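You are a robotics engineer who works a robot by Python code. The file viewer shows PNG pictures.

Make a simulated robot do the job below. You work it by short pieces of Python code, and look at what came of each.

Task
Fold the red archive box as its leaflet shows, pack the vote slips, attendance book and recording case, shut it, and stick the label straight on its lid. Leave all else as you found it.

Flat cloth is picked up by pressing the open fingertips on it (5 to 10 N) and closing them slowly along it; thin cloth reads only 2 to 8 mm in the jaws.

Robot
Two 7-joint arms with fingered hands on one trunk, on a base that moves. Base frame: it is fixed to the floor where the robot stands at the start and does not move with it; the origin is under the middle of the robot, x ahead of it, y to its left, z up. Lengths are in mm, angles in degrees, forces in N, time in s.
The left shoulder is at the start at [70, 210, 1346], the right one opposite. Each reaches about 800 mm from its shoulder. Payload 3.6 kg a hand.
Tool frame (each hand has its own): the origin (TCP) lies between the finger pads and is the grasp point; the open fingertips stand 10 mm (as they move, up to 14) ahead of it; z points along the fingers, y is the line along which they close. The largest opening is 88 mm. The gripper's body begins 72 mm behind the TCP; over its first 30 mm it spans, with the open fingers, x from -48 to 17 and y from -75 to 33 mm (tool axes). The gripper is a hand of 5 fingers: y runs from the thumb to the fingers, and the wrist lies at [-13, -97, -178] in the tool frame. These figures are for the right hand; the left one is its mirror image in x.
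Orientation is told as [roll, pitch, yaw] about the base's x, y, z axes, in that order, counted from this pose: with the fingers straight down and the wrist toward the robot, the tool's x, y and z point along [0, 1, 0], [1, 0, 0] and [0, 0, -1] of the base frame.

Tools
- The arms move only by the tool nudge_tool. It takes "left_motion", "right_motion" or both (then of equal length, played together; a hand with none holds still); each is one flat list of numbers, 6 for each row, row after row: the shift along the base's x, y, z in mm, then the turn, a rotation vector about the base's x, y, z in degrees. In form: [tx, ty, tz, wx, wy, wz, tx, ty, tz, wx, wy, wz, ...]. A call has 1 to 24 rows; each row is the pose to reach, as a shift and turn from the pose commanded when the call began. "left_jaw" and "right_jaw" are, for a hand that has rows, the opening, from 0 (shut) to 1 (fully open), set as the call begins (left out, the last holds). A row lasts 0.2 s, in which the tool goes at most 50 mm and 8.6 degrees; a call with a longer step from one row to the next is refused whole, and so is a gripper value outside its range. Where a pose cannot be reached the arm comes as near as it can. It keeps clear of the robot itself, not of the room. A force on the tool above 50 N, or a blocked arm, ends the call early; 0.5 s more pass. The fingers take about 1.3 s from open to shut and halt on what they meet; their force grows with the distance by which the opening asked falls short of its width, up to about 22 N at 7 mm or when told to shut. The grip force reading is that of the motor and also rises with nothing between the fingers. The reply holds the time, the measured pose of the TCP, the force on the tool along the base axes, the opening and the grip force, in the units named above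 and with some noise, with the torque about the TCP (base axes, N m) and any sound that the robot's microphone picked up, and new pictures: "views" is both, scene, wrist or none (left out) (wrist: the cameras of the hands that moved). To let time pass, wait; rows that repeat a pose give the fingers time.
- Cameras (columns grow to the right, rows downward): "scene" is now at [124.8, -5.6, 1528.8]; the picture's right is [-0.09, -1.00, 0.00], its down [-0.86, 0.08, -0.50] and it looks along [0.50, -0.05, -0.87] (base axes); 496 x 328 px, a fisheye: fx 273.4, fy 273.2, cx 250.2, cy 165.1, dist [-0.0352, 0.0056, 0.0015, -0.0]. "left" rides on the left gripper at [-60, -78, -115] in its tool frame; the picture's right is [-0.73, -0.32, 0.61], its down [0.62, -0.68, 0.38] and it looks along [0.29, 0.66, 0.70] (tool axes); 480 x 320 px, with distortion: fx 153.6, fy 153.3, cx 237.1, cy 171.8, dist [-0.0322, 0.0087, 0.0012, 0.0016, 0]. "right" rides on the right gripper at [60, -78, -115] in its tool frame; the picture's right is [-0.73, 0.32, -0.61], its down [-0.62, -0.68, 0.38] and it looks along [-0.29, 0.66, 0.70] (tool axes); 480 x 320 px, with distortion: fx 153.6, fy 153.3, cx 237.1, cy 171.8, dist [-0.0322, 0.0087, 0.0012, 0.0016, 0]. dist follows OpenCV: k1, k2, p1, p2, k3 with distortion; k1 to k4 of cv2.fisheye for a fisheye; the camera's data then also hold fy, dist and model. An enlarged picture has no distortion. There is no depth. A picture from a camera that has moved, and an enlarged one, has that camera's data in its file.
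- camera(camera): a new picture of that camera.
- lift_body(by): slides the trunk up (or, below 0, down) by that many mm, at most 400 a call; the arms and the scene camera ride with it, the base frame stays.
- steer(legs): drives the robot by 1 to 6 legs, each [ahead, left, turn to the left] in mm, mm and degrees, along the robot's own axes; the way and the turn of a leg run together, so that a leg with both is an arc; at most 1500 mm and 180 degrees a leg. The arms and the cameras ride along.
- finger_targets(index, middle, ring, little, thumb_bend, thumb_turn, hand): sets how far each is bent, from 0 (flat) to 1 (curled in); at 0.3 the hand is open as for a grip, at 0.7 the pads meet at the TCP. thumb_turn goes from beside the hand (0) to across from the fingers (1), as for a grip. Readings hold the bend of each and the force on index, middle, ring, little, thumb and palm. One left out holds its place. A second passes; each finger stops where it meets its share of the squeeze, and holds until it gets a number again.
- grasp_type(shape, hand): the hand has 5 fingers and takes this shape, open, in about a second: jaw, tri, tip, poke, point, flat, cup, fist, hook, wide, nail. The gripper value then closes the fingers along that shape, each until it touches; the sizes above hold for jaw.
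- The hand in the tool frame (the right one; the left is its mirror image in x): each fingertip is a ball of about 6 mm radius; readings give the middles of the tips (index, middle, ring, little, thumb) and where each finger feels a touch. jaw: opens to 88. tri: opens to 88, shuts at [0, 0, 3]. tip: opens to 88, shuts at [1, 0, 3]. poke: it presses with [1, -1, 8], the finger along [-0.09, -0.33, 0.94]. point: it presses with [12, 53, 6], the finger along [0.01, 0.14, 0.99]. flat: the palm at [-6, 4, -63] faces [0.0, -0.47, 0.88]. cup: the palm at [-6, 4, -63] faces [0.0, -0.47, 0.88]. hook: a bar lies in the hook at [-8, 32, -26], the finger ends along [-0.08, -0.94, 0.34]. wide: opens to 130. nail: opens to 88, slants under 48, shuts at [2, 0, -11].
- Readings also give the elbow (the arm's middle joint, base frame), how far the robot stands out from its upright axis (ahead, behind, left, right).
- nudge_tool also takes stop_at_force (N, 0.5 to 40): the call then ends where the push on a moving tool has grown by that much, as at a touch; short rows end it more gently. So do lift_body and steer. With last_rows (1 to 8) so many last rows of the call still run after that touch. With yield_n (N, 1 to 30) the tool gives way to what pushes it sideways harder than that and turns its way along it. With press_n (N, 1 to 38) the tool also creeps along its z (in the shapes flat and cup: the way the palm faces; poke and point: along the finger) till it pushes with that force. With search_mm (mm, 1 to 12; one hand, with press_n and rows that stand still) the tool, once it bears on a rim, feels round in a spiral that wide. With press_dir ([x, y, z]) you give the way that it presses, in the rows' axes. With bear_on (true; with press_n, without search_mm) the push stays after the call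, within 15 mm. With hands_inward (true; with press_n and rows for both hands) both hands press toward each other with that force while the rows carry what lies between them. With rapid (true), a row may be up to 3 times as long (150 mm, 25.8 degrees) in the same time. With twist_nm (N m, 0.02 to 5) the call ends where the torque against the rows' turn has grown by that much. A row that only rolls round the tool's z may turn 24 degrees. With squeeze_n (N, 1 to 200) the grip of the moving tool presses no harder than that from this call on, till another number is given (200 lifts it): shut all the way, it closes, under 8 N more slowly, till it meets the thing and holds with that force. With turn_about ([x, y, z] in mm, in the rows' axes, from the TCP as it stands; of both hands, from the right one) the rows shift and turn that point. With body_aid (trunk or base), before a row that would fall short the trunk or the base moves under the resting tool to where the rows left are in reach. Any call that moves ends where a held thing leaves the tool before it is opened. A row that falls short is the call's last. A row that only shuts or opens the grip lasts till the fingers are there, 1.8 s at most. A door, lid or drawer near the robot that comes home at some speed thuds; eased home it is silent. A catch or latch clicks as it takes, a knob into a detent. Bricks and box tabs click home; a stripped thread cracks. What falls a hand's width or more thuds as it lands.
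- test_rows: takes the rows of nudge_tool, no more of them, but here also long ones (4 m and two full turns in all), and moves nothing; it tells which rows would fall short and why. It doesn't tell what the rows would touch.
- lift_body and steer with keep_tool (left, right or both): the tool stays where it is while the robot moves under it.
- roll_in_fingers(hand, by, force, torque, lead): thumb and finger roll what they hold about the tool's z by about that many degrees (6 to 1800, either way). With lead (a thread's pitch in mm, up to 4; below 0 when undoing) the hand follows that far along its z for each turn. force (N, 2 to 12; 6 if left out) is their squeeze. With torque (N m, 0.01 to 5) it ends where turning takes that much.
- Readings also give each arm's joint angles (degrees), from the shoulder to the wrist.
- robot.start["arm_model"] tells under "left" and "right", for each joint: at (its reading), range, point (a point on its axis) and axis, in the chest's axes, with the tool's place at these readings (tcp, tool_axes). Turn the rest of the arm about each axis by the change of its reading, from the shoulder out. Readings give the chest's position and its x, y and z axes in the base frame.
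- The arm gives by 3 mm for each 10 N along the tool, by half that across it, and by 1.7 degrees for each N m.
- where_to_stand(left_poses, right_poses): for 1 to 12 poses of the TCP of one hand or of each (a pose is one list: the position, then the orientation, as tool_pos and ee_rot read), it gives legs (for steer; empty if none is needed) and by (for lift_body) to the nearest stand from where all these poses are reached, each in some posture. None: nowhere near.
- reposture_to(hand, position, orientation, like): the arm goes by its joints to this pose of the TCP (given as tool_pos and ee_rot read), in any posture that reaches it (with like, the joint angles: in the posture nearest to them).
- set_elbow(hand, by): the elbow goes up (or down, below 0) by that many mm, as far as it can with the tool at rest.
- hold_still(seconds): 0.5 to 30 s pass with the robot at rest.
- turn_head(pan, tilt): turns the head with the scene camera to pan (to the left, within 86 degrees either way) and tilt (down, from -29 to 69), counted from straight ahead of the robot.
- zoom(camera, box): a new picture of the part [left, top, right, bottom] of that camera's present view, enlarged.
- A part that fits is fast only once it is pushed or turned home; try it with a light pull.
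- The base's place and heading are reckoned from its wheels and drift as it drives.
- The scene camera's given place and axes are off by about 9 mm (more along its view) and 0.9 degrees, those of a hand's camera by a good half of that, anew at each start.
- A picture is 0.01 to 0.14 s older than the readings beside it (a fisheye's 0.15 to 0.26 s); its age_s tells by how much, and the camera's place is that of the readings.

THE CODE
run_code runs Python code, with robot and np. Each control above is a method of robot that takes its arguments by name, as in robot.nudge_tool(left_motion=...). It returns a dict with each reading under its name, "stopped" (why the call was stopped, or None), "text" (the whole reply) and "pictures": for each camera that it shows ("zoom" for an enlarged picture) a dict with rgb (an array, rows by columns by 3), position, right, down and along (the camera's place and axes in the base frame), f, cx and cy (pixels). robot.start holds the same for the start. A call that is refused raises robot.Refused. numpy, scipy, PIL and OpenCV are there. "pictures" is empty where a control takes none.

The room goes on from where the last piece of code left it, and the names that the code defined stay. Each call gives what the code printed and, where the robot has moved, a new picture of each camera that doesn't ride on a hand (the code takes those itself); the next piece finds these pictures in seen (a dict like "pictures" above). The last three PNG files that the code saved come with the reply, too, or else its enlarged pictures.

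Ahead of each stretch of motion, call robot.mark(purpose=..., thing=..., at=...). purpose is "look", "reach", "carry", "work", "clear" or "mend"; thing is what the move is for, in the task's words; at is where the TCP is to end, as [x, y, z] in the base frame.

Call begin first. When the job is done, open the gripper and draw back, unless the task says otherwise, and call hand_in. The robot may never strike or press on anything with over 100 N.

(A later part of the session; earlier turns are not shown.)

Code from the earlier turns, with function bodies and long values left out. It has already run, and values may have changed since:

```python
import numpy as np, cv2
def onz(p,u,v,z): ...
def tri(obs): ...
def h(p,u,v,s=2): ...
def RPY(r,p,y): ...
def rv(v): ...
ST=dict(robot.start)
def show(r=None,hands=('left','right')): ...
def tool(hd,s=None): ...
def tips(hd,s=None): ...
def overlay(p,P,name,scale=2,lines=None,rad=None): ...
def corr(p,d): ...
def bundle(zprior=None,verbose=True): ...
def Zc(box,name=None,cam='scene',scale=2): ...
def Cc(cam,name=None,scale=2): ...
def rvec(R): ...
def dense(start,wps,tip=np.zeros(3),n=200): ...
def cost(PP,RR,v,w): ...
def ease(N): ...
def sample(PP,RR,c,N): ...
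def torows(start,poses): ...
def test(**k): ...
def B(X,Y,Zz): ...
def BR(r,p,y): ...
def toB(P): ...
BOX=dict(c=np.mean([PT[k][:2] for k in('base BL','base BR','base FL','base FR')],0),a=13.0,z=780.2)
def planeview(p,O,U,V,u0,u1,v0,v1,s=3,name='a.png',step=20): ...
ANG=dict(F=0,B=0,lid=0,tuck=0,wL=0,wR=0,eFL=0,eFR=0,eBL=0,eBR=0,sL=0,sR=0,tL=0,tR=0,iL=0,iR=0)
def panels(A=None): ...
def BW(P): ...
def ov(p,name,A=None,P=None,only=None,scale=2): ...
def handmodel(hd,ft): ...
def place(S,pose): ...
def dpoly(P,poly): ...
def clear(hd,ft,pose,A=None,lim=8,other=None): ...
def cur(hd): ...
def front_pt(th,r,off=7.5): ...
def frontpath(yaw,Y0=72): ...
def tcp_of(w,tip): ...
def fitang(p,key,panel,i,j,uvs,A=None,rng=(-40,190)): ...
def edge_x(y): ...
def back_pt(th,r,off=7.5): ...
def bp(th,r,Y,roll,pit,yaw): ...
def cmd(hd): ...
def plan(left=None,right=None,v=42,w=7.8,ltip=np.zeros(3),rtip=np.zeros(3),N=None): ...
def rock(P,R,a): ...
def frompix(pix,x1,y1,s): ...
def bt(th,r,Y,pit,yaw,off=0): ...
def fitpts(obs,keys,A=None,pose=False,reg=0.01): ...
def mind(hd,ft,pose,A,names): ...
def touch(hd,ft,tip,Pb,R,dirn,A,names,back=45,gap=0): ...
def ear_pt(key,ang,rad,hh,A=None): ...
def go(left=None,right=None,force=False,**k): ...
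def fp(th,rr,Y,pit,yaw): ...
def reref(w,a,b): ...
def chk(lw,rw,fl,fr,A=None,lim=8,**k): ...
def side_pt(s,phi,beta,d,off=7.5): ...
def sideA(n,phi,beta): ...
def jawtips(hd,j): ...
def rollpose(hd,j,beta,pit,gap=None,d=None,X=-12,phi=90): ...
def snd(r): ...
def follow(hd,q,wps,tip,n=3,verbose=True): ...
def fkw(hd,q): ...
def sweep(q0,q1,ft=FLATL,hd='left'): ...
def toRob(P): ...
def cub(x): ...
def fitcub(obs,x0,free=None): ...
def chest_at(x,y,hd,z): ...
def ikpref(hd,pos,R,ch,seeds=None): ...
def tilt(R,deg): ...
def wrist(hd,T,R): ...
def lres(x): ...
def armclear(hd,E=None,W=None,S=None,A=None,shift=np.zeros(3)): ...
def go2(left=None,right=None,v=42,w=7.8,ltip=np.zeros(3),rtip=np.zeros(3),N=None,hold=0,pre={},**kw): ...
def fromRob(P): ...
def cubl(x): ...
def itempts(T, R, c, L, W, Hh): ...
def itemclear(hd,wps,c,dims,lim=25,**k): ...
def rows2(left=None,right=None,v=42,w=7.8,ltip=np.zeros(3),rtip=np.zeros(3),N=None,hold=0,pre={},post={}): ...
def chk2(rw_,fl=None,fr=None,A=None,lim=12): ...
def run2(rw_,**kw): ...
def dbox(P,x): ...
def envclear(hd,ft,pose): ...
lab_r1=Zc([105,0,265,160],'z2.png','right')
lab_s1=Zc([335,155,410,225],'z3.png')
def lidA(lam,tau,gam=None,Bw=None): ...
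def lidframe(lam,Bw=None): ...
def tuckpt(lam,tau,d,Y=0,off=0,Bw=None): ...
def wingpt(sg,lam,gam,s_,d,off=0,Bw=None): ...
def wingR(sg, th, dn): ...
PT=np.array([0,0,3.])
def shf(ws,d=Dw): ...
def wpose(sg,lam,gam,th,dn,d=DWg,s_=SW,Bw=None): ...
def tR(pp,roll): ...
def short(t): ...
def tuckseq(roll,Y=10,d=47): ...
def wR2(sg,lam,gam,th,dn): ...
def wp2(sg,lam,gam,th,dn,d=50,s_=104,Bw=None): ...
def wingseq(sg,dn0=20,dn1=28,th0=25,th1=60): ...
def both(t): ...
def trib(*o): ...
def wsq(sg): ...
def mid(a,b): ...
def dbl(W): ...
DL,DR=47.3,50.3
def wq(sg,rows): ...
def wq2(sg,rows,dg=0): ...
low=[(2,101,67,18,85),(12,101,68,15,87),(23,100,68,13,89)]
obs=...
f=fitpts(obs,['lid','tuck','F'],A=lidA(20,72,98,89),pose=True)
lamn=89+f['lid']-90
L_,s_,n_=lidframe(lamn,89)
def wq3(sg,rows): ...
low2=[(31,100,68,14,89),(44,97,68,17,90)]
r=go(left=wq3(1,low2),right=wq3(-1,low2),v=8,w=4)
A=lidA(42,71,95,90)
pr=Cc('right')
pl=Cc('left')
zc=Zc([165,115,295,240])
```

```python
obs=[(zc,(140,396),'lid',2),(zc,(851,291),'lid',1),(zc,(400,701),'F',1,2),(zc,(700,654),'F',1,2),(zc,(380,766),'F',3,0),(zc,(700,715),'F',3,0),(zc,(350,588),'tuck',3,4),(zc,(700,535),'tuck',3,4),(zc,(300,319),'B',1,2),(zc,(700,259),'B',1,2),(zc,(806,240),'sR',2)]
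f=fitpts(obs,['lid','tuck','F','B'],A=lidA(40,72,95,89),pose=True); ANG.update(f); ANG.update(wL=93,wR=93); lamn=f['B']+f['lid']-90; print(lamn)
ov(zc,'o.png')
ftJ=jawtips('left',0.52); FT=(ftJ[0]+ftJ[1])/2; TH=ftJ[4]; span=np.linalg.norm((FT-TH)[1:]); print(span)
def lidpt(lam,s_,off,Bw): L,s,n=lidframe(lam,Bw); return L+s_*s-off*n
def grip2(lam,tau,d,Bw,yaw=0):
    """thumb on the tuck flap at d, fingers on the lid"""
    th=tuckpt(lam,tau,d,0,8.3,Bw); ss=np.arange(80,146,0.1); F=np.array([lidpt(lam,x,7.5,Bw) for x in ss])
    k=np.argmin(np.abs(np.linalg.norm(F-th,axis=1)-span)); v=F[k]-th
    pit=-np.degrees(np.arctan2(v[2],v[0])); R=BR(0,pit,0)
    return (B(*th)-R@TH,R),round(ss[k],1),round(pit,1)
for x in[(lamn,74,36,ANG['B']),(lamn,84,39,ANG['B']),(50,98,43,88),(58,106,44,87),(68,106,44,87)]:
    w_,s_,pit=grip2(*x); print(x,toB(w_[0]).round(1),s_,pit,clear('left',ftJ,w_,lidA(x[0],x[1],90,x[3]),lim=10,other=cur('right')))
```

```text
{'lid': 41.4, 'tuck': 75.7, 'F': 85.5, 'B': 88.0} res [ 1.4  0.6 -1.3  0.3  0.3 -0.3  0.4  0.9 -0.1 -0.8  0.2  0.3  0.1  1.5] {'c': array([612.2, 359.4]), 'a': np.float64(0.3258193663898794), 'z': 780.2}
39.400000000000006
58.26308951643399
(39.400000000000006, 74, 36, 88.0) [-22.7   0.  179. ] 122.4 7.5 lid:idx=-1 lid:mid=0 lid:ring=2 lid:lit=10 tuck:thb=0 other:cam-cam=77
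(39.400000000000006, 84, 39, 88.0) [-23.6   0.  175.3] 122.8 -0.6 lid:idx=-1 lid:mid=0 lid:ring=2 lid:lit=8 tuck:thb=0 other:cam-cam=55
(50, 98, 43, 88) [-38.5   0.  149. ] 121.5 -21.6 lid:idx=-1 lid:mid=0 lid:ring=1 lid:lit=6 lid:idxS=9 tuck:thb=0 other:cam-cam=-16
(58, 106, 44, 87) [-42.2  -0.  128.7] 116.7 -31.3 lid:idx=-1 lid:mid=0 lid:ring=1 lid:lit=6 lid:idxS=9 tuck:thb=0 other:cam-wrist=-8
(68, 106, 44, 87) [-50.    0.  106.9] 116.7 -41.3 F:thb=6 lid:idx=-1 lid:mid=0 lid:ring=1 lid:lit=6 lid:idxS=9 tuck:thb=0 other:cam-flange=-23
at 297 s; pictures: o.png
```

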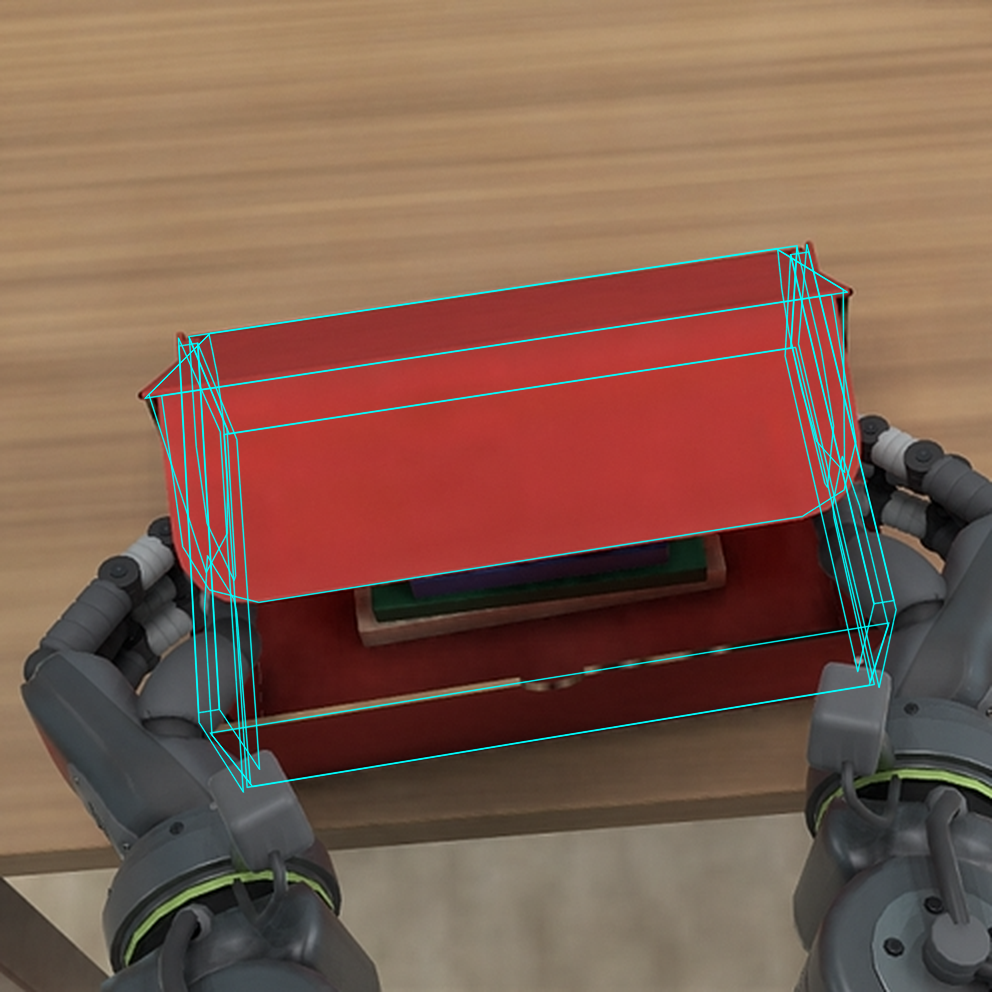

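```python
def slerp(Ra,Rb,f): return Ra@rv(np.degrees(cv2.Rodrigues(Ra.T@Rb)[0].ravel())*f)
def dB(*v): return B(*v)-B(0,0,0)
Tl,Rl=cmd('left'); GA,sA,pA=grip2(lamn,82,38.5,ANG['B']); print(sA,pA)
lw=[(Tl+dB(-16,6,3),Rl),(Tl+dB(-18,52,10),slerp(Rl,GA[1],0.08)),(B(-35,185,170),slerp(Rl,GA[1],0.32)),(B(-22,125,228),slerp(Rl,GA[1],0.65)),(B(-20,30,222),slerp(Rl,GA[1],0.93)),(GA[0]+dB(2,0,16),GA[1])]
RW=rows2(left=lw,v=30,w=7.5,pre={'left':2})
t=chk2(RW,fl=ftJ,lim=10)
cl=[grip2(*x)[0] for x in[(50,98,43,88),(58,106,44,87),(68,106,44,87)]]
fin=[(B(*lidpt(l,117,7.5,88))-BR(0,pp,0)@FT,BR(0,pp,0)) for l,pp in[(72,-25),(80,-14),(91,-8)]]
Tr,Rr_=cmd('right')
rw=[(Tr+dB(-16,-6,3),Rr_),(Tr+dB(-18,-55,8),Rr_),(B(-90,-230,130),BR(50,-25,-45))]
print(both(robot.test_rows(left_motion=torows(cmd('left'),lw+[GA]*4+cl+fin),right_motion=torows(cmd('right'),[(Tr,Rr_)]*7+rw+[rw[-1]]*6))['text']))
o=follow('left',np.array(ST['left_joint angles']),lw+[GA]+cl+fin,np.zeros(3))
for (l,pp),x in zip([(72,-25),(80,-14),(91,-8)],fin): print(clear('left',ftJ,x,lidA(l,95,90,88),lim=14))
```

```text
122.9 0.9
0 L sL:ring=9 sL:lit=7 tL:ring=9 tL:lit=7 other:wrist-wrist=88 | R wR:idx=-5 wR:mid=-5 wR:ring=8 wR:thb=-1 wR:idxS=5 wR:midS=9 wR:thbS=5 eFR:lit=3 eFR:litS=3 sR:ring=8 sR:lit=0 sR:ringS=8 sR:litS=0 tR:ring=8 tR:lit=0 tR:ringS=8 tR:litS=0 iR:ring=9 iR:lit=0 iR:litS=3
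1 L sL:ring=9 sL:lit=7 tL:ring=9 tL:lit=7 other:wrist-wrist=88 | R wR:idx=-5 wR:mid=-5 wR:ring=8 wR:thb=-1 wR:idxS=5 wR:midS=9 wR:thbS=5 eFR:lit=3 eFR:litS=3 sR:ring=8 sR:lit=0 sR:ringS=8 sR:litS=0 tR:ring=8 tR:lit=0 tR:ringS=8 tR:litS=0 iR:ring=9 iR:lit=0 iR:litS=3
2 L other:wrist-wrist=93 | R wR:idx=-5 wR:mid=-5 wR:ring=8 wR:thb=-1 wR:idxS=5 wR:midS=9 wR:thbS=5 eFR:lit=3 eFR:litS=3 sR:ring=8 sR:lit=0 sR:ringS=8 sR:litS=0 tR:ring=8 tR:lit=0 tR:ringS=8 tR:litS=0 iR:ring=9 iR:lit=0 iR:litS=3
3 L wL:thb=5 other:wrist-wrist=128 | R wR:idx=-5 wR:mid=-5 wR:ring=8 wR:thb=-1 wR:idxS=5 wR:midS=9 wR:thbS=5 eFR:lit=3 eFR:litS=3 sR:ring=8 sR:lit=0 sR:ringS=8 sR:litS=0 tR:ring=8 tR:lit=0 tR:ringS=8 tR:litS=0 iR:ring=9 iR:lit=0 iR:litS=3
4 L other:wrist-wrist=159 | R wR:idx=-5 wR:mid=-5 wR:ring=8 wR:thb=-1 wR:idxS=5 wR:midS=9 wR:thbS=5 eFR:lit=3 eFR:litS=3 sR:ring=8 sR:lit=0 sR:ringS=8 sR:litS=0 tR:ring=8 tR:lit=0 tR:ringS=8 tR:litS=0 iR:ring=9 iR:lit=0 iR:litS=3
5 L other:wrist-wrist=182 | R wR:idx=-5 wR:mid=-5 wR:ring=8 wR:thb=-1 wR:idxS=5 wR:midS=9 wR:thbS=5 eFR:lit=3 eFR:litS=3 sR:ring=8 sR:lit=0 sR:ringS=8 sR:litS=0 tR:ring=8 tR:lit=0 tR:ringS=8 tR:litS=0 iR:ring=9 iR:lit=0 iR:litS=3
6 L other:cam-cam=197 | R wR:idx=-5 wR:mid=-5 wR:ring=8 wR:thb=-1 wR:idxS=5 wR:midS=9 wR:thbS=5 eFR:lit=3 eFR:litS=3 sR:ring=8 sR:lit=0 sR:ringS=8 sR:litS=0 tR:ring=8 tR:lit=0 tR:ringS=8 tR:litS=0 iR:ring=9 iR:lit=0 iR:litS=3
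7 L other:cam-cam=203 | R wR:idx=-5 wR:mid=-5 wR:ring=8 wR:thb=-1 wR:idxS=5 wR:midS=9 wR:thbS=5 eFR:lit=3 eFR:litS=3 sR:ring=8 sR:lit=0 sR:ringS=8 sR:litS=0 tR:ring=8 tR:lit=0 tR:ringS=8 tR:litS=0 iR:ring=9 iR:lit=0 iR:litS=3
8 L other:cam-cam=204 | R wR:idx=-5 wR:mid=-5 wR:ring=8 wR:thb=-1 wR:idxS=5 wR:midS=9 wR:thbS=5 eFR:lit=3 eFR:litS=3 sR:ring=8 sR:lit=0 sR:ringS=8 sR:litS=0 tR:ring=8 tR:lit=0 tR:ringS=8 tR:litS=0 iR:ring=9 iR:lit=0 iR:litS=3
9 L other:cam-cam=201 | R wR:idx=-5 wR:mid=-5 wR:ring=8 wR:thb=-1 wR:idxS=5 wR:midS=9 wR:thbS=5 eFR:lit=3 eFR:litS=3 sR:ring=8 sR:lit=0 sR:ringS=8 sR:litS=0 tR:ring=8 tR:lit=0 tR:ringS=8 tR:litS=0 iR:ring=9 iR:lit=0 iR:litS=3
10 L other:cam-cam=194 | R wR:idx=-5 wR:mid=-5 wR:ring=8 wR:thb=-1 wR:idxS=5 wR:midS=9 wR:thbS=5 eFR:lit=3 eFR:litS=3 sR:ring=8 sR:lit=0 sR:ringS=8 sR:litS=0 tR:ring=8 tR:lit=0 tR:ringS=8 tR:litS=0 iR:ring=9 iR:lit=0 iR:litS=3
11 L other:cam-cam=185 | R wR:idx=-5 wR:mid=-5 wR:ring=8 wR:thb=-1 wR:idxS=5 wR:midS=9 wR:thbS=5 eFR:lit=3 eFR:litS=3 sR:ring=8 sR:lit=0 sR:ringS=8 sR:litS=0 tR:ring=8 tR:lit=0 tR:ringS=8 tR:litS=0 iR:ring=9 iR:lit=0 iR:litS=3
12 L other:cam-cam=172 | R wR:idx=-5 wR:mid=-5 wR:ring=8 wR:thb=-1 wR:idxS=5 wR:midS=9 wR:thbS=5 eFR:lit=3 eFR:litS=3 sR:ring=8 sR:lit=0 sR:ringS=8 sR:litS=0 tR:ring=8 tR:lit=0 tR:ringS=8 tR:litS=0 iR:ring=9 iR:lit=0 iR:litS=3
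13 L other:cam-cam=156 | R wR:idx=-5 wR:mid=-5 wR:ring=8 wR:thb=-1 wR:idxS=5 wR:midS=9 wR:thbS=5 eFR:lit=3 eFR:litS=3 sR:ring=8 sR:lit=0 sR:ringS=8 sR:litS=0 tR:ring=8 tR:lit=0 tR:ringS=8 tR:litS=0 iR:ring=9 iR:lit=0 iR:litS=3
14 L other:cam-cam=138 | R wR:idx=-5 wR:mid=-5 wR:ring=8 wR:thb=-1 wR:idxS=5 wR:midS=9 wR:thbS=5 eFR:lit=3 eFR:litS=3 sR:ring=8 sR:lit=0 sR:ringS=8 sR:litS=0 tR:ring=8 tR:lit=0 tR:ringS=8 tR:litS=0 iR:ring=9 iR:lit=0 iR:litS=3
15 L other:cam-cam=121 | R wR:idx=-5 wR:mid=-5 wR:ring=8 wR:thb=-1 wR:idxS=5 wR:midS=9 wR:thbS=5 eFR:lit=3 eFR:litS=3 sR:ring=8 sR:lit=0 sR:ringS=8 sR:litS=0 tR:ring=8 tR:lit=0 tR:ringS=8 tR:litS=0 iR:ring=9 iR:lit=0 iR:litS=3
16 L other:cam-cam=104 | R wR:idx=-5 wR:mid=-5 wR:ring=8 wR:thb=-1 wR:idxS=5 wR:midS=9 wR:thbS=5 eFR:lit=3 eFR:litS=3 sR:ring=8 sR:lit=0 sR:ringS=8 sR:litS=0 tR:ring=8 tR:lit=0 tR:ringS=8 tR:litS=0 iR:ring=9 iR:lit=0 iR:litS=3
17 L other:cam-cam=85 | R wR:idx=-5 wR:mid=-5 wR:ring=8 wR:thb=-1 wR:idxS=5 wR:midS=9 wR:thbS=5 eFR:lit=3 eFR:litS=3 sR:ring=8 sR:lit=0 sR:ringS=8 sR:litS=0 tR:ring=8 tR:lit=0 tR:ringS=8 tR:litS=0 iR:ring=9 iR:lit=0 iR:litS=3
18 L tuck:thb=9 other:cam-cam=74 | R wR:idx=-5 wR:mid=-5 wR:ring=8 wR:thb=-1 wR:idxS=5 wR:midS=9 wR:thbS=5 eFR:lit=3 eFR:litS=3 sR:ring=8 sR:lit=0 sR:ringS=8 sR:litS=0 tR:ring=8 tR:lit=0 tR:ringS=8 tR:litS=0 iR:ring=9 iR:lit=0 iR:litS=3
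left hand would fall short: row 12, 13, 14, 15, 16, 17, 18, 19 (row 12: joint 4 at its end (1 is at the shoulder); short by 11.0 mm and 4.0 degrees; another posture of the arm reaches the last pose; with body_aid the robot looks for a place from which the rows are in reach)
left hand would fall short: row 5, 6, 7, 8, 9, 10, 11 (row 5: the arm would meet the robot's body; short by 92.0 mm and 27.0 degrees; another posture of the arm reaches t
   [-24.5   9.4 -29.7 111.2 -76.6 -49.4 168.6] 0.0 0.0 [148.4 610.2 992.4]
   [-29.9  24.8 -25.1 122.6 -61.4 -47.9 156.8] 0.0 0.0 [ 138.6  692.2 1021.3]
   [-27.1  38.6 -24.2 131.6 -42.2 -53.  139.7] 0.0 0.0 [ 172.4  755.  1048.6]
   [-19.5  49.  -26.  138.6 -24.9 -60.9 124. ] 0.0 0.0 [ 218.   793.1 1073.3]
   [ -0.5  53.6 -36.7 142.   -9.6 -72.6 110.5] 7.2 0.4 [ 285.9  801.8 1084.4]
   [  99.4   47.5 -135.4  142.    11.7  -79.   150.7] 5.4 0.5 [ 484.8  764.4 1297. ]
   [ 103.7   34.9 -132.3  138.1   27.1  -77.4  142.6] 0.0 0.0 [ 519.4  707.7 1324.6]
   [ 102.6   22.8 -125.3  128.8   42.2  -76.1  129. ] 0.0 0.0 [ 543.1  645.  1328.1]
   [  96.3   11.6 -130.7  122.1   35.7  -79.   133.7] 0.0 0.0 [ 555.9  586.9 1295.5]
   [ 104.3   -7.4 -145.   122.2   35.7  -79.   156.6] 6.9 5.3 [ 543.   491.8 1332.4]
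   [  98.1   -4.1 -145.   117.8   28.9  -79.   152.2] 23.1 19.3 [ 550.7  508.9 1300.2]
   [  8.1  22.1 -72.2 111.2 -57.7 -79.   84.1] 0.0 0.0 [305.3 653.7 990.2]
   [  3.3  18.4 -61.7 117.  -42.8 -79.   68.7] 0.0 0.0 [284.8 637.8 982.7]
   [ -1.4  12.3 -50.9 115.1 -30.5 -79.   56.2] 0.0 0.0 [262.8 609.7 975.6]
F:thb=10 lid:idx=0 lid:mid=0 lid:ring=2 lid:lit=10 lid:idxS=12 tuck:thb=7
F:thb=9 lid:idx=0 lid:mid=0 lid:ring=3 lid:lit=13 lid:idxS=12
F:thb=8 lid:idx=0 lid:mid=0 lid:ring=3 lid:lit=14 lid:idxS=11 lid:midS=12
at 297 s; pictures: scene
```

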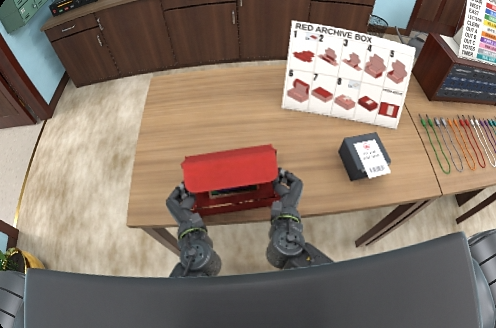

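```python
def hR(pit,roll,yaw): return rv([0,0,BOX['a']])@rv([0,pit,0])@RPY(roll,0,yaw)
def grip3(lam,tau,d,Bw,roll,yaw,ft=None,Y=0):
    ft=ftJ if ft is None else np.array(ft); th=tuckpt(lam,tau,d,Y,8.3,Bw); L,s,n=lidframe(lam,Bw)
    def g(pit):
        R=hR(pit,roll,yaw); T=B(*th)-R@ft[4]; F=toB(ft[:4]@R.T+T); hh=-(F-L)@n-7.5; k=hh.argmin(); return hh[k],(T,R),k,(F[k]-L)@s,hh
    ps=np.arange(-70,30,0.1); k=np.argmin([abs(g(x)[0]) for x in ps]); o=g(ps[k])
    return o[1],(round(ps[k],1),int(o[2]),round(o[3],1),o[4].round(1).tolist())
def onlid(lam,s_,R,Bw,ft=None,Y=0,press=0):
    ft=ftJ if ft is None else np.array(ft); L,s,n=lidframe(lam,Bw); Rb=rv([0,0,-BOX['a']])@R
    F=ft[:4]@Rb.T; k=(-F@n).argmin(); P=L+s_*s-(7.5-press)*n; T=P-F[k]; T[1]=Y
    return (B(*T),R)
for roll,yaw in[(-25,0),(-35,0),(-25,-15),(-35,-12)]:
    G=[grip3(*x,roll,yaw) for x in[(lamn,82,38,ANG['B']),(50,98,42,88),(58,106,44,87),(68,106,44,87)]]
    GA=G[0][0]; print(roll,yaw,[g[1] for g in G])
    lw=[(Tl+dB(-16,6,3),Rl),(Tl+dB(-18,52,10),slerp(Rl,GA[1],0.08)),(B(-30,178,165),slerp(Rl,GA[1],0.32)),(B(-18,120,222),slerp(Rl,GA[1],0.65)),(B(-18,35,218),slerp(Rl,GA[1],0.93)),(GA[0]+dB(2,3,16),GA[1])]
    fin=[onlid(l,117,hR(pp,roll,yaw),88) for l,pp in[(72,-25),(80,-14),(91,-8)]]
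    print('  ',both(robot.test_rows(left_motion=torows(cmd('left'),dbl(lw)+[GA]*3+dbl([g[0] for g in G[1:]])+fin),right_motion=torows(cmd('right'),[(Tr,Rr_)]*11+rw+[rw[-1]]*8))['text']))
```

```text
-25 0 [(np.float64(-5.2), 2, np.float64(121.6), [4.7, 2.1, 0.0, 2.5]), (np.float64(-26.1), 2, np.float64(119.0), [3.2, 1.7, -0.0, 1.8]), (np.float64(-37.8), 2, np.float64(115.7), [2.7, 1.5, 0.0, 1.6]), (np.float64(-47.8), 2, np.float64(115.7), [2.7, 1.5, 0.0, 1.6])]
   ok
-35 0 [(np.float64(-8.1), 2, np.float64(120.7), [6.6, 3.3, 0.0, 0.8]), (np.float64(-28.7), 2, np.float64(117.8), [4.4, 2.4, -0.0, 0.6]), (np.float64(-40.2), 2, np.float64(114.4), [3.6, 2.1, -0.0, 0.5]), (np.float64(-50.2), 2, np.float64(114.4), [3.6, 2.1, -0.0, 0.5])]
   ok
-25 -15 [(np.float64(-1.9), 1, np.float64(121.2), [0.3, -0.0, 0.6, 6.7]), (np.float64(-25.2), 0, np.float64(127.8), [-0.0, 1.3, 2.9, 8.6]), (np.float64(-38.7), 0, np.float64(126.2), [-0.0, 1.9, 3.9, 9.4]), (np.float64(-48.7), 0, np.float64(126.2), [-0.0, 1.9, 3.9, 9.4])]
   ok
-35 -12 [(np.float64(-4.7), 2, np.float64(116.5), [3.1, 1.2, -0.0, 3.8]), (np.float64(-24.2), 2, np.float64(112.7), [0.8, 0.3, 0.0, 3.9]), (np.float64(-35.2), 1, np.float64(114.7), [0.1, 0.0, 0.0, 3.9]), (np.float64(-45.2), 1, np.float64(114.7), [0.1, 0.0, 0.0, 3.9])]
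   ok
at 297 s; pictures: scene
```

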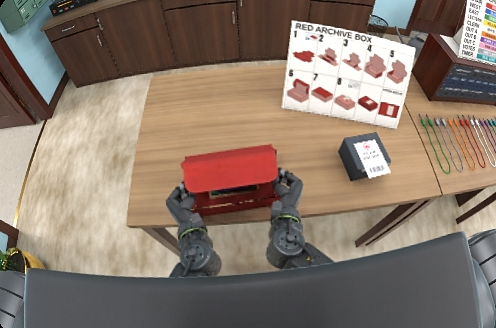

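```python
ROLL,YAW=-33,-11
GA,inf=grip3(lamn,82,38,ANG['B'],ROLL,YAW); print(inf)
lw=[(Tl+dB(-16,6,3),Rl),(Tl+dB(-18,52,10),slerp(Rl,GA[1],0.08)),(B(-30,172,165),slerp(Rl,GA[1],0.32)),(B(-18,118,220),slerp(Rl,GA[1],0.68)),(B(-18,35,214),slerp(Rl,GA[1],0.95)),(GA[0]+dB(2,3,14),GA[1])]
RW=rows2(left=lw,v=32,w=7.5,pre={'left':2})
print([clear('left',ftJ,x,lim=10) for x in RW['left'][1]],clear('left',ftJ,RW['left'][1][-1],other=cur('right')))
robot.mark(purpose='reach',thing='lid and tuck flap of the red archive box',at=GA[0].round().tolist())
r=run2(RW,left_jaw=0.52)
show(r,('right',)); print(toB(tool('left')[0]),ST['left_joint angles'],r['left_fingertips'])
pr=Cc('right'); ov(pr,'r.png'); pl=Cc('left'); ov(pl,'l.png'); zc=Zc([165,115,295,240]); ov(zc,'o.png')
```

```text
(np.float64(-4.2), 2, np.float64(116.7), [2.9, 1.1, -0.0, 3.8])
['sL:ring=9 sL:lit=7 tL:ring=9 tL:lit=7', 'sL:ring=9 sL:lit=7 tL:ring=9 tL:lit=7', '', 'wL:thb=7', '', '', '', '', '', '', '', '', '', '', '', '', 'tuck:thb=7'] tuck:thb=7 other:thb-thbS=95
t 301.8 stopped: None
  left [589.2, 357.7, 972.5] [-32.0, -3.8, -10.8] F [-0.1, 0.7, 0.0] w 45.2 ff [0.1, 0.1, 0.0, 0.0, 0.0, 0.1]
   []
t 301.8 stopped: None
  right [580.0, 255.8, 892.3] [75.1, 7.8, -67.8] F [-0.1, -1.7, 3.6] w 0.0 ff [8.1, 1.8, 0.0, 2.2, 8.1, 0.0]
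[-23.   -1.6 192.3] [30.5, 43.6, -60.8, 127.4, 21.4, -55.7, 78.0] [[-5.4, 27.9, 3.0], [8.6, 29.3, 4.0], [23.1, 28.8, -0.2], [36.1, 31.0, -9.4], [0.1, -28.9, 2.9]]
at 302 s; pictures: scene, r.png, l.png, o.png
```

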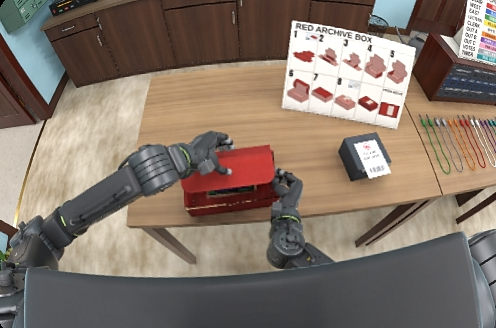

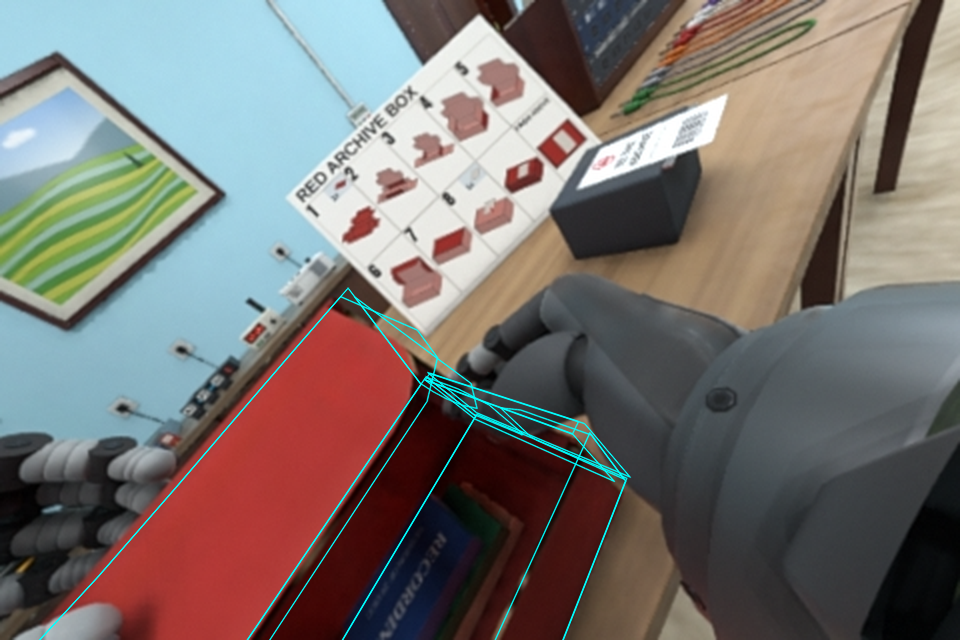

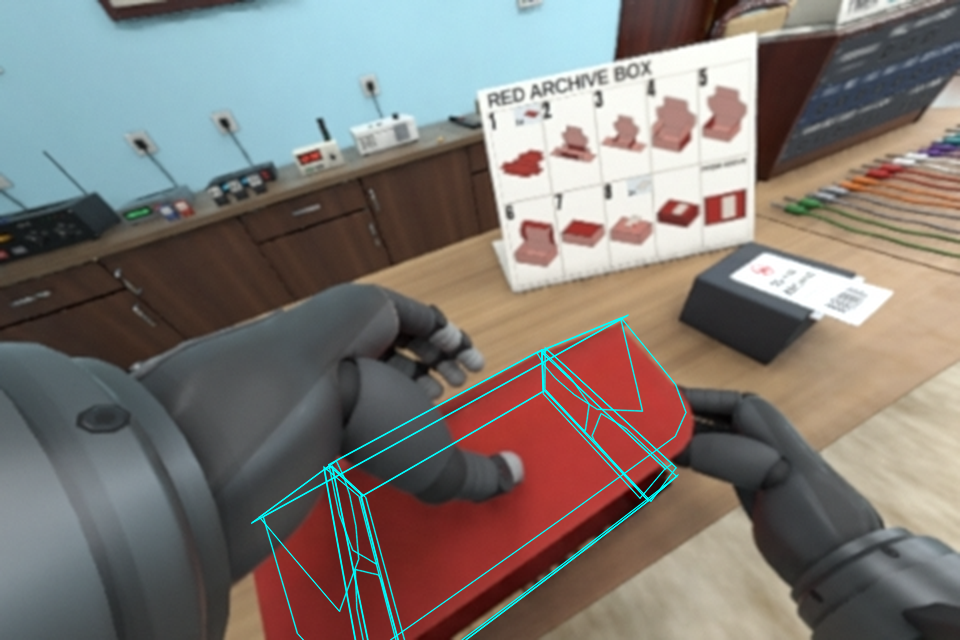

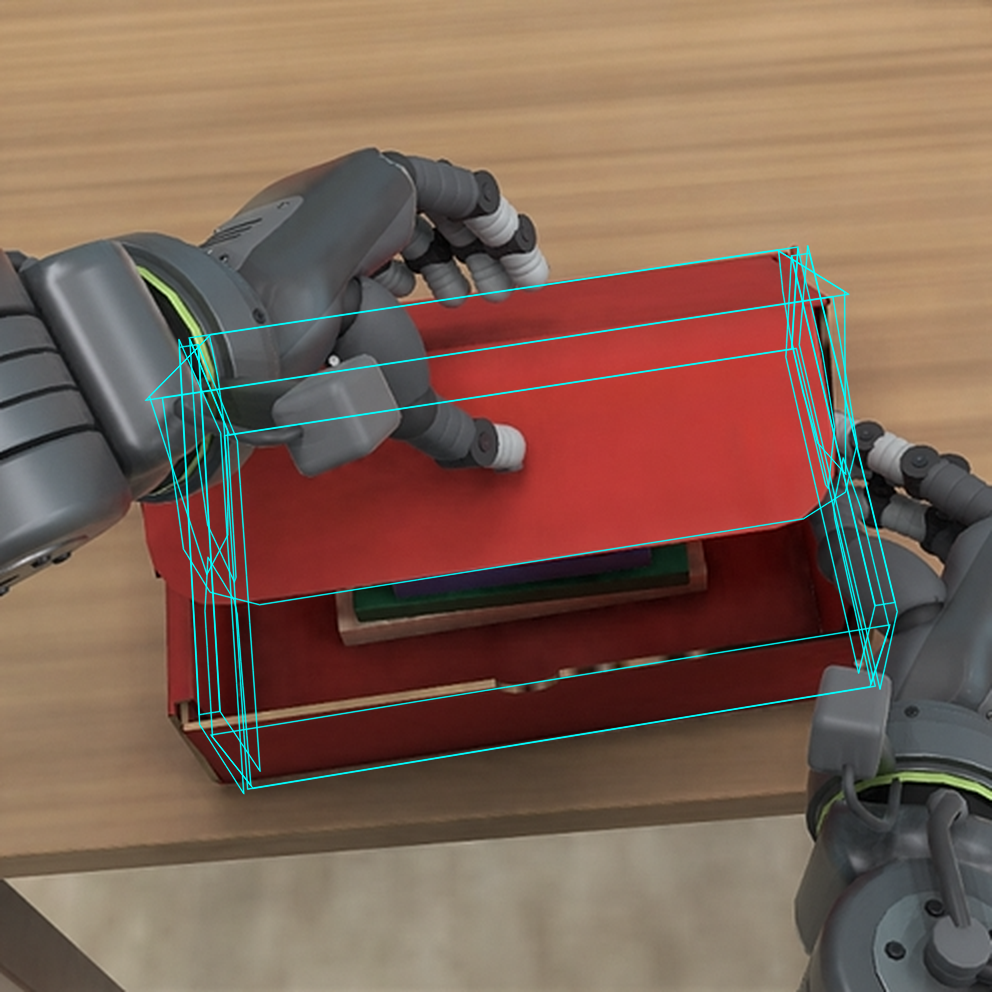

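```python
z1=Zc([258,138,292,190],'z1.png'); z2=Zc([170,165,205,222],'z2.png')
z3=Zc([170,135,310,260],'z3.png','right')
obs=[(zc,(830,302),'lid',1),(zc,(300,712),'F',1,2),(zc,(700,654),'F',1,2),(zc,(224,782),'F',3),(zc,(700,713),'F',3,0),(zc,(350,588),'tuck',3,4),(zc,(700,535),'tuck',3,4),(zc,(450,303),'B',1,2),(zc,(700,265),'B',1,2),(zc,(795,247),'sR',2),(zc,(169,712),'sL',3),(zc,(186,727),'F',2)]
f=fitpts(obs,['lid','tuck','F','B'],pose=True)
T,R=tool('right'); print([toB(T+R@np.array(x)).round(1) for x in r['right_touch'] if x is not None],toB(tips('right')).round(1))
```

```text
{'lid': 38.2, 'tuck': 73.4, 'F': 85.0, 'B': 90.7} res [-1.2  0.2 -0.3  0.2  1.6 -1.   0.4 -0.7  0.7 -0.9  1.1 -0.6  0.5  1.2  1.  -0.9  0.2] {'c': array([614.3, 366.5]), 'a': np.float64(-0.9253351396376286), 'z': 780.2}
[array([ -26.2, -109.2,  117.7]), array([ -30.4, -108.9,  102. ]), array([ -52.9, -117.5,   75.8]), array([ -40. , -106.6,  116.3])] [[ -26.3 -112.3  117.9]
 [ -32.  -113.9  103.1]
 [ -39.3 -113.3   90.4]
 [ -51.6 -115.    82.7]
 [ -32.8 -104.1  114.6]]
at 302 s; pictures: z1.png, z2.png, z3.png
```

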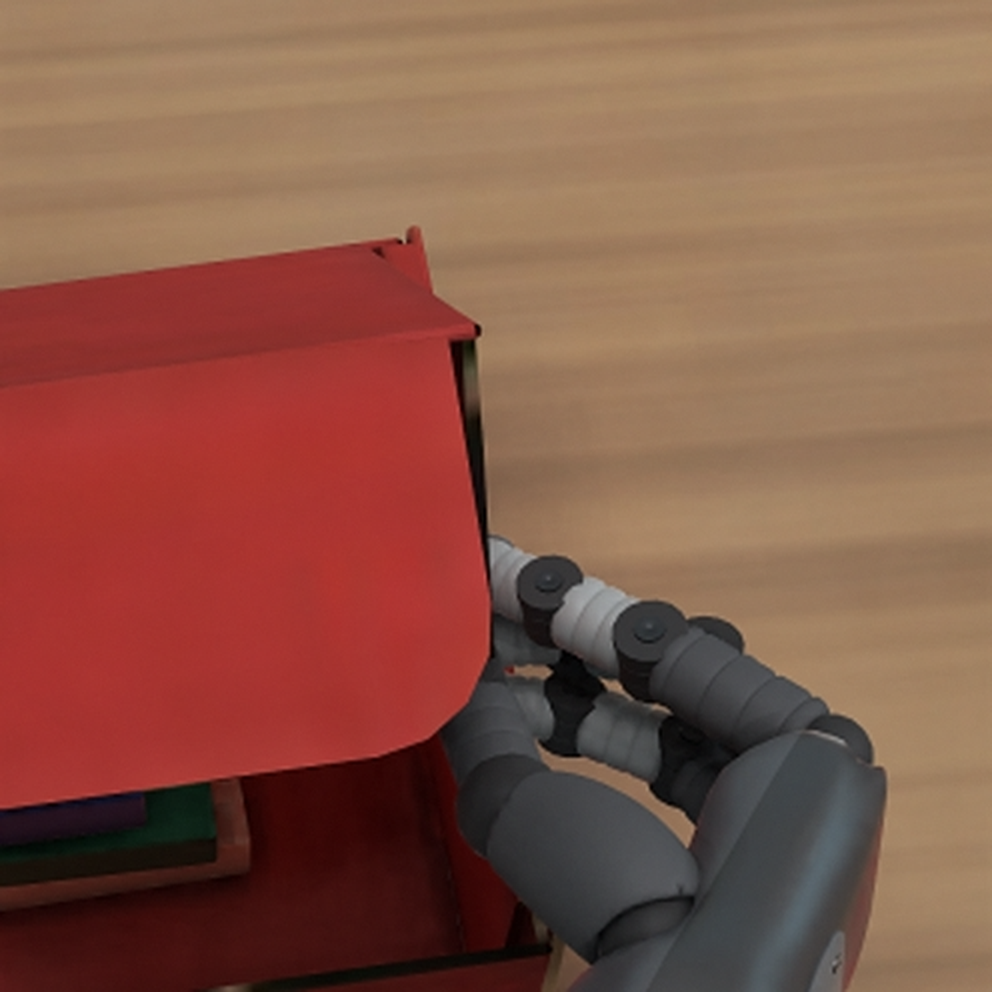

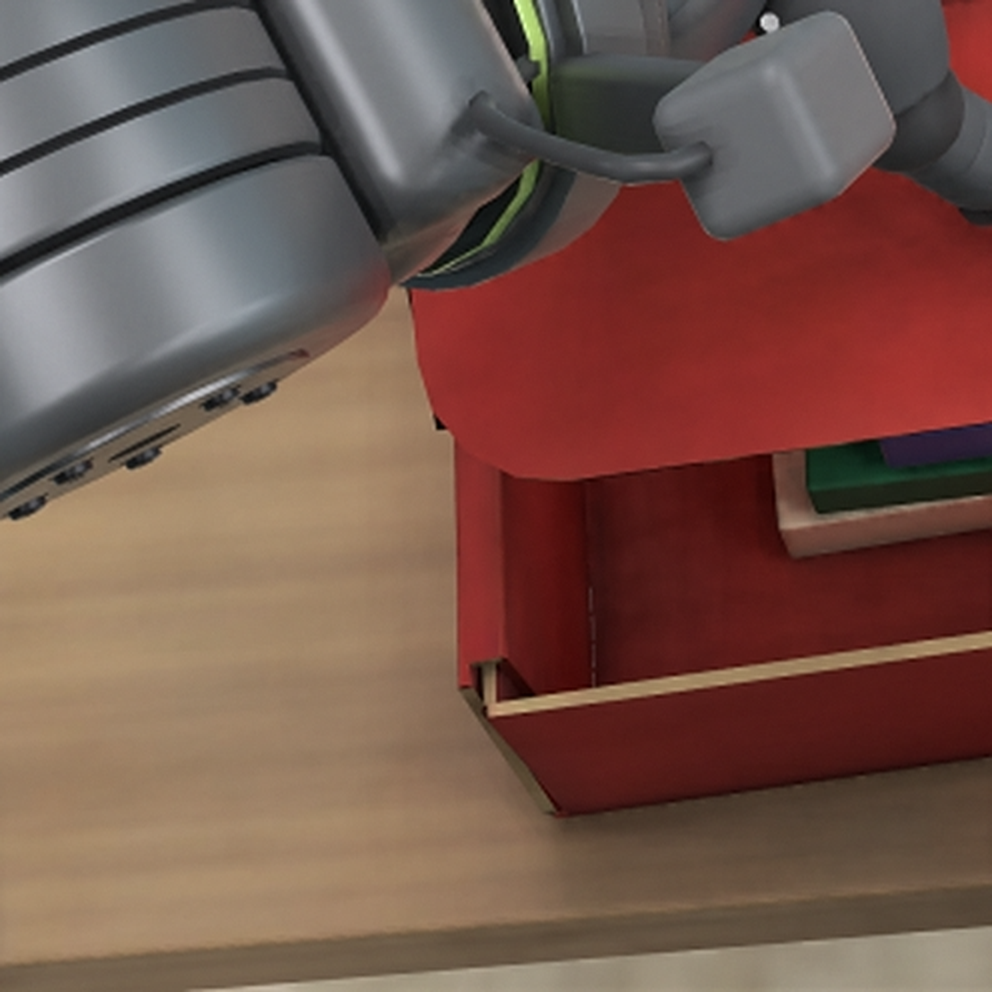

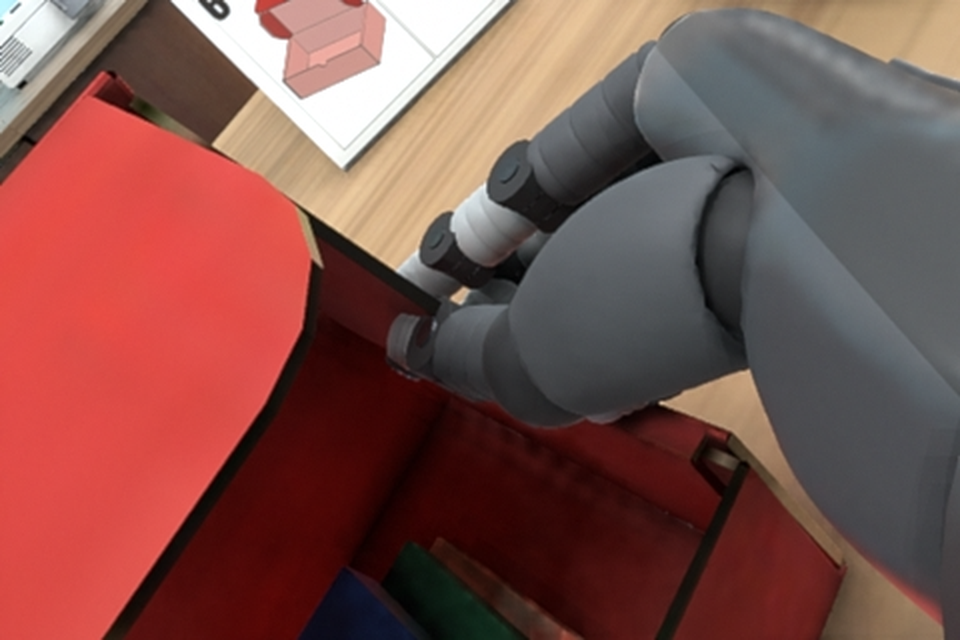

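```python
f['B']=90; f['lid']=38.9; ANG.update(f); lamn=38.9
g=fitpts([(z2,(442,428),'wL',5)],['wL']); ov(z2,'z2.png',g)
g2=fitpts([(z1,(470,360),'wR',5,6),(z1,(487,560),'wR',5,6)],['wR'])
print('left rim inner edge',toB(onz(*h(z2,501,560),780.2+76.5)).round(1),'outer',toB(onz(*h(z2,457,560),780.2+76.5)).round(1))
```

```text
{'wL': 86.9} res [-0.1 -1.3] 
{'wR': 88.3} res [ 0. -0.] 
left rim inner edge [-53.5 112.4  76.5] outer [-52.3 120.4  76.5]
at 302 s; pictures: z2.png
```

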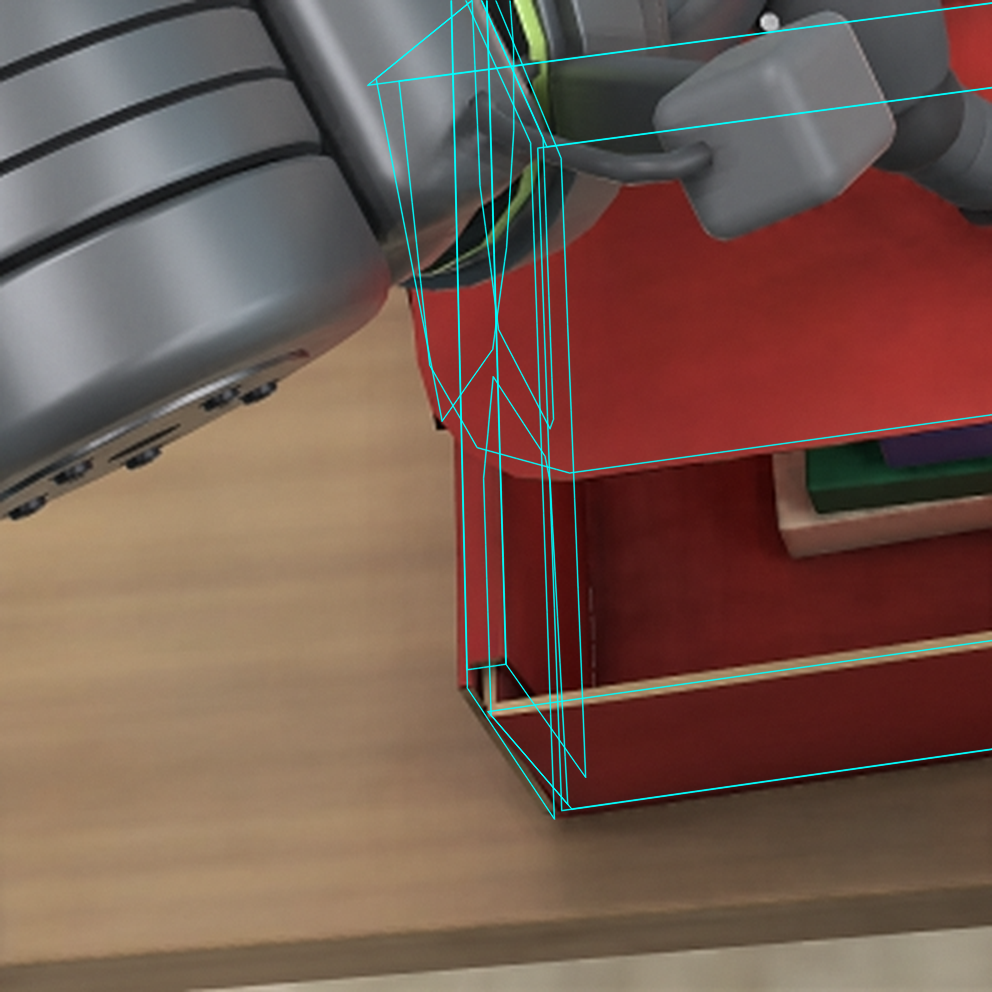

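```python
ANG.update(wL=88,wR=89)
ftJ=np.array(ST['left_fingertips']); ftJ[3]=jawtips('left',0.52)[3]
GA,inf=grip3(lamn+0.5,81,38,90,ROLL,YAW); print(inf)
r=go(left=[GA],v=8)
print(toB(tool('left')[0]),r.get('left_touch')); show(r,('right',))
LAB=np.array([tri([h(lab_s1,*a),h(lab_r1,*b)])[0] for a,b in[((441,755),(236,9)),((240,331),(641,264)),((520,274),(683,434)),((741,685),(210,228))]])
print([tri([h(lab_s1,*a),h(lab_r1,*b)])[1] for a,b in[((441,755),(236,9)),((240,331),(641,264)),((520,274),(683,434)),((741,685),(210,228))]])
print(LAB.round(1),np.linalg.norm(np.roll(LAB,-1,0)-LAB,axis=1).round(1))
print('bar',tri([h(lab_s1,731,584),h(lab_r1,355,337)]),tri([h(lab_s1,343,667),h(lab_r1,353,63)]))
ls=Zc([335,125,410,195],'z1.png'); overlay(ls,None,'z1.png',scale=2,lines=[np.r_[LAB,LAB[:1]]])
lf=Zc([370,85,420,130],'z2.png')
```

```text
(np.float64(-4.1), 2, np.float64(118.0), [2.7, 0.7, 0.0, 3.9])
t 302.8 stopped: None
  left [588.5, 362.6, 960.4] [-32.1, -4.2, -11.9] F [0.1, -0.2, 1.0] w 45.6 ff [0.0, 0.0, 0.0, 0.0, 1.7, 0.1]
   left joints allow a turn about the tool's z of: [330.0, -30.0]
[-25.8  -4.3 180.2] [None, None, None, None, [3.4, -32.7, 9.6]]
t 302.8 stopped: None
  right [579.9, 257.4, 891.0] [75.0, 7.8, -67.7] F [0.6, -0.2, 3.9] w 0.0 ff [8.2, 1.5, 0.0, 3.1, 7.7, 0.0]
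[[0.7, 0.7], [0.2, 0.2], [0.7, 0.7], [0.6, 0.6]]
[[535.5  -6.6 855.5]
 [649.4   0.4 855.8]
 [653.8 -76.5 855.8]
 [540.2 -83.  855.7]] [114.1  77.  113.8  76.6]
bar (array([565.2, -93.1, 854. ]), [0.6, 0.6]) (array([559.6,   7.2, 854.1]), [0.0, 0.0])
at 303 s; pictures: scene, z1.png, z2.png
```

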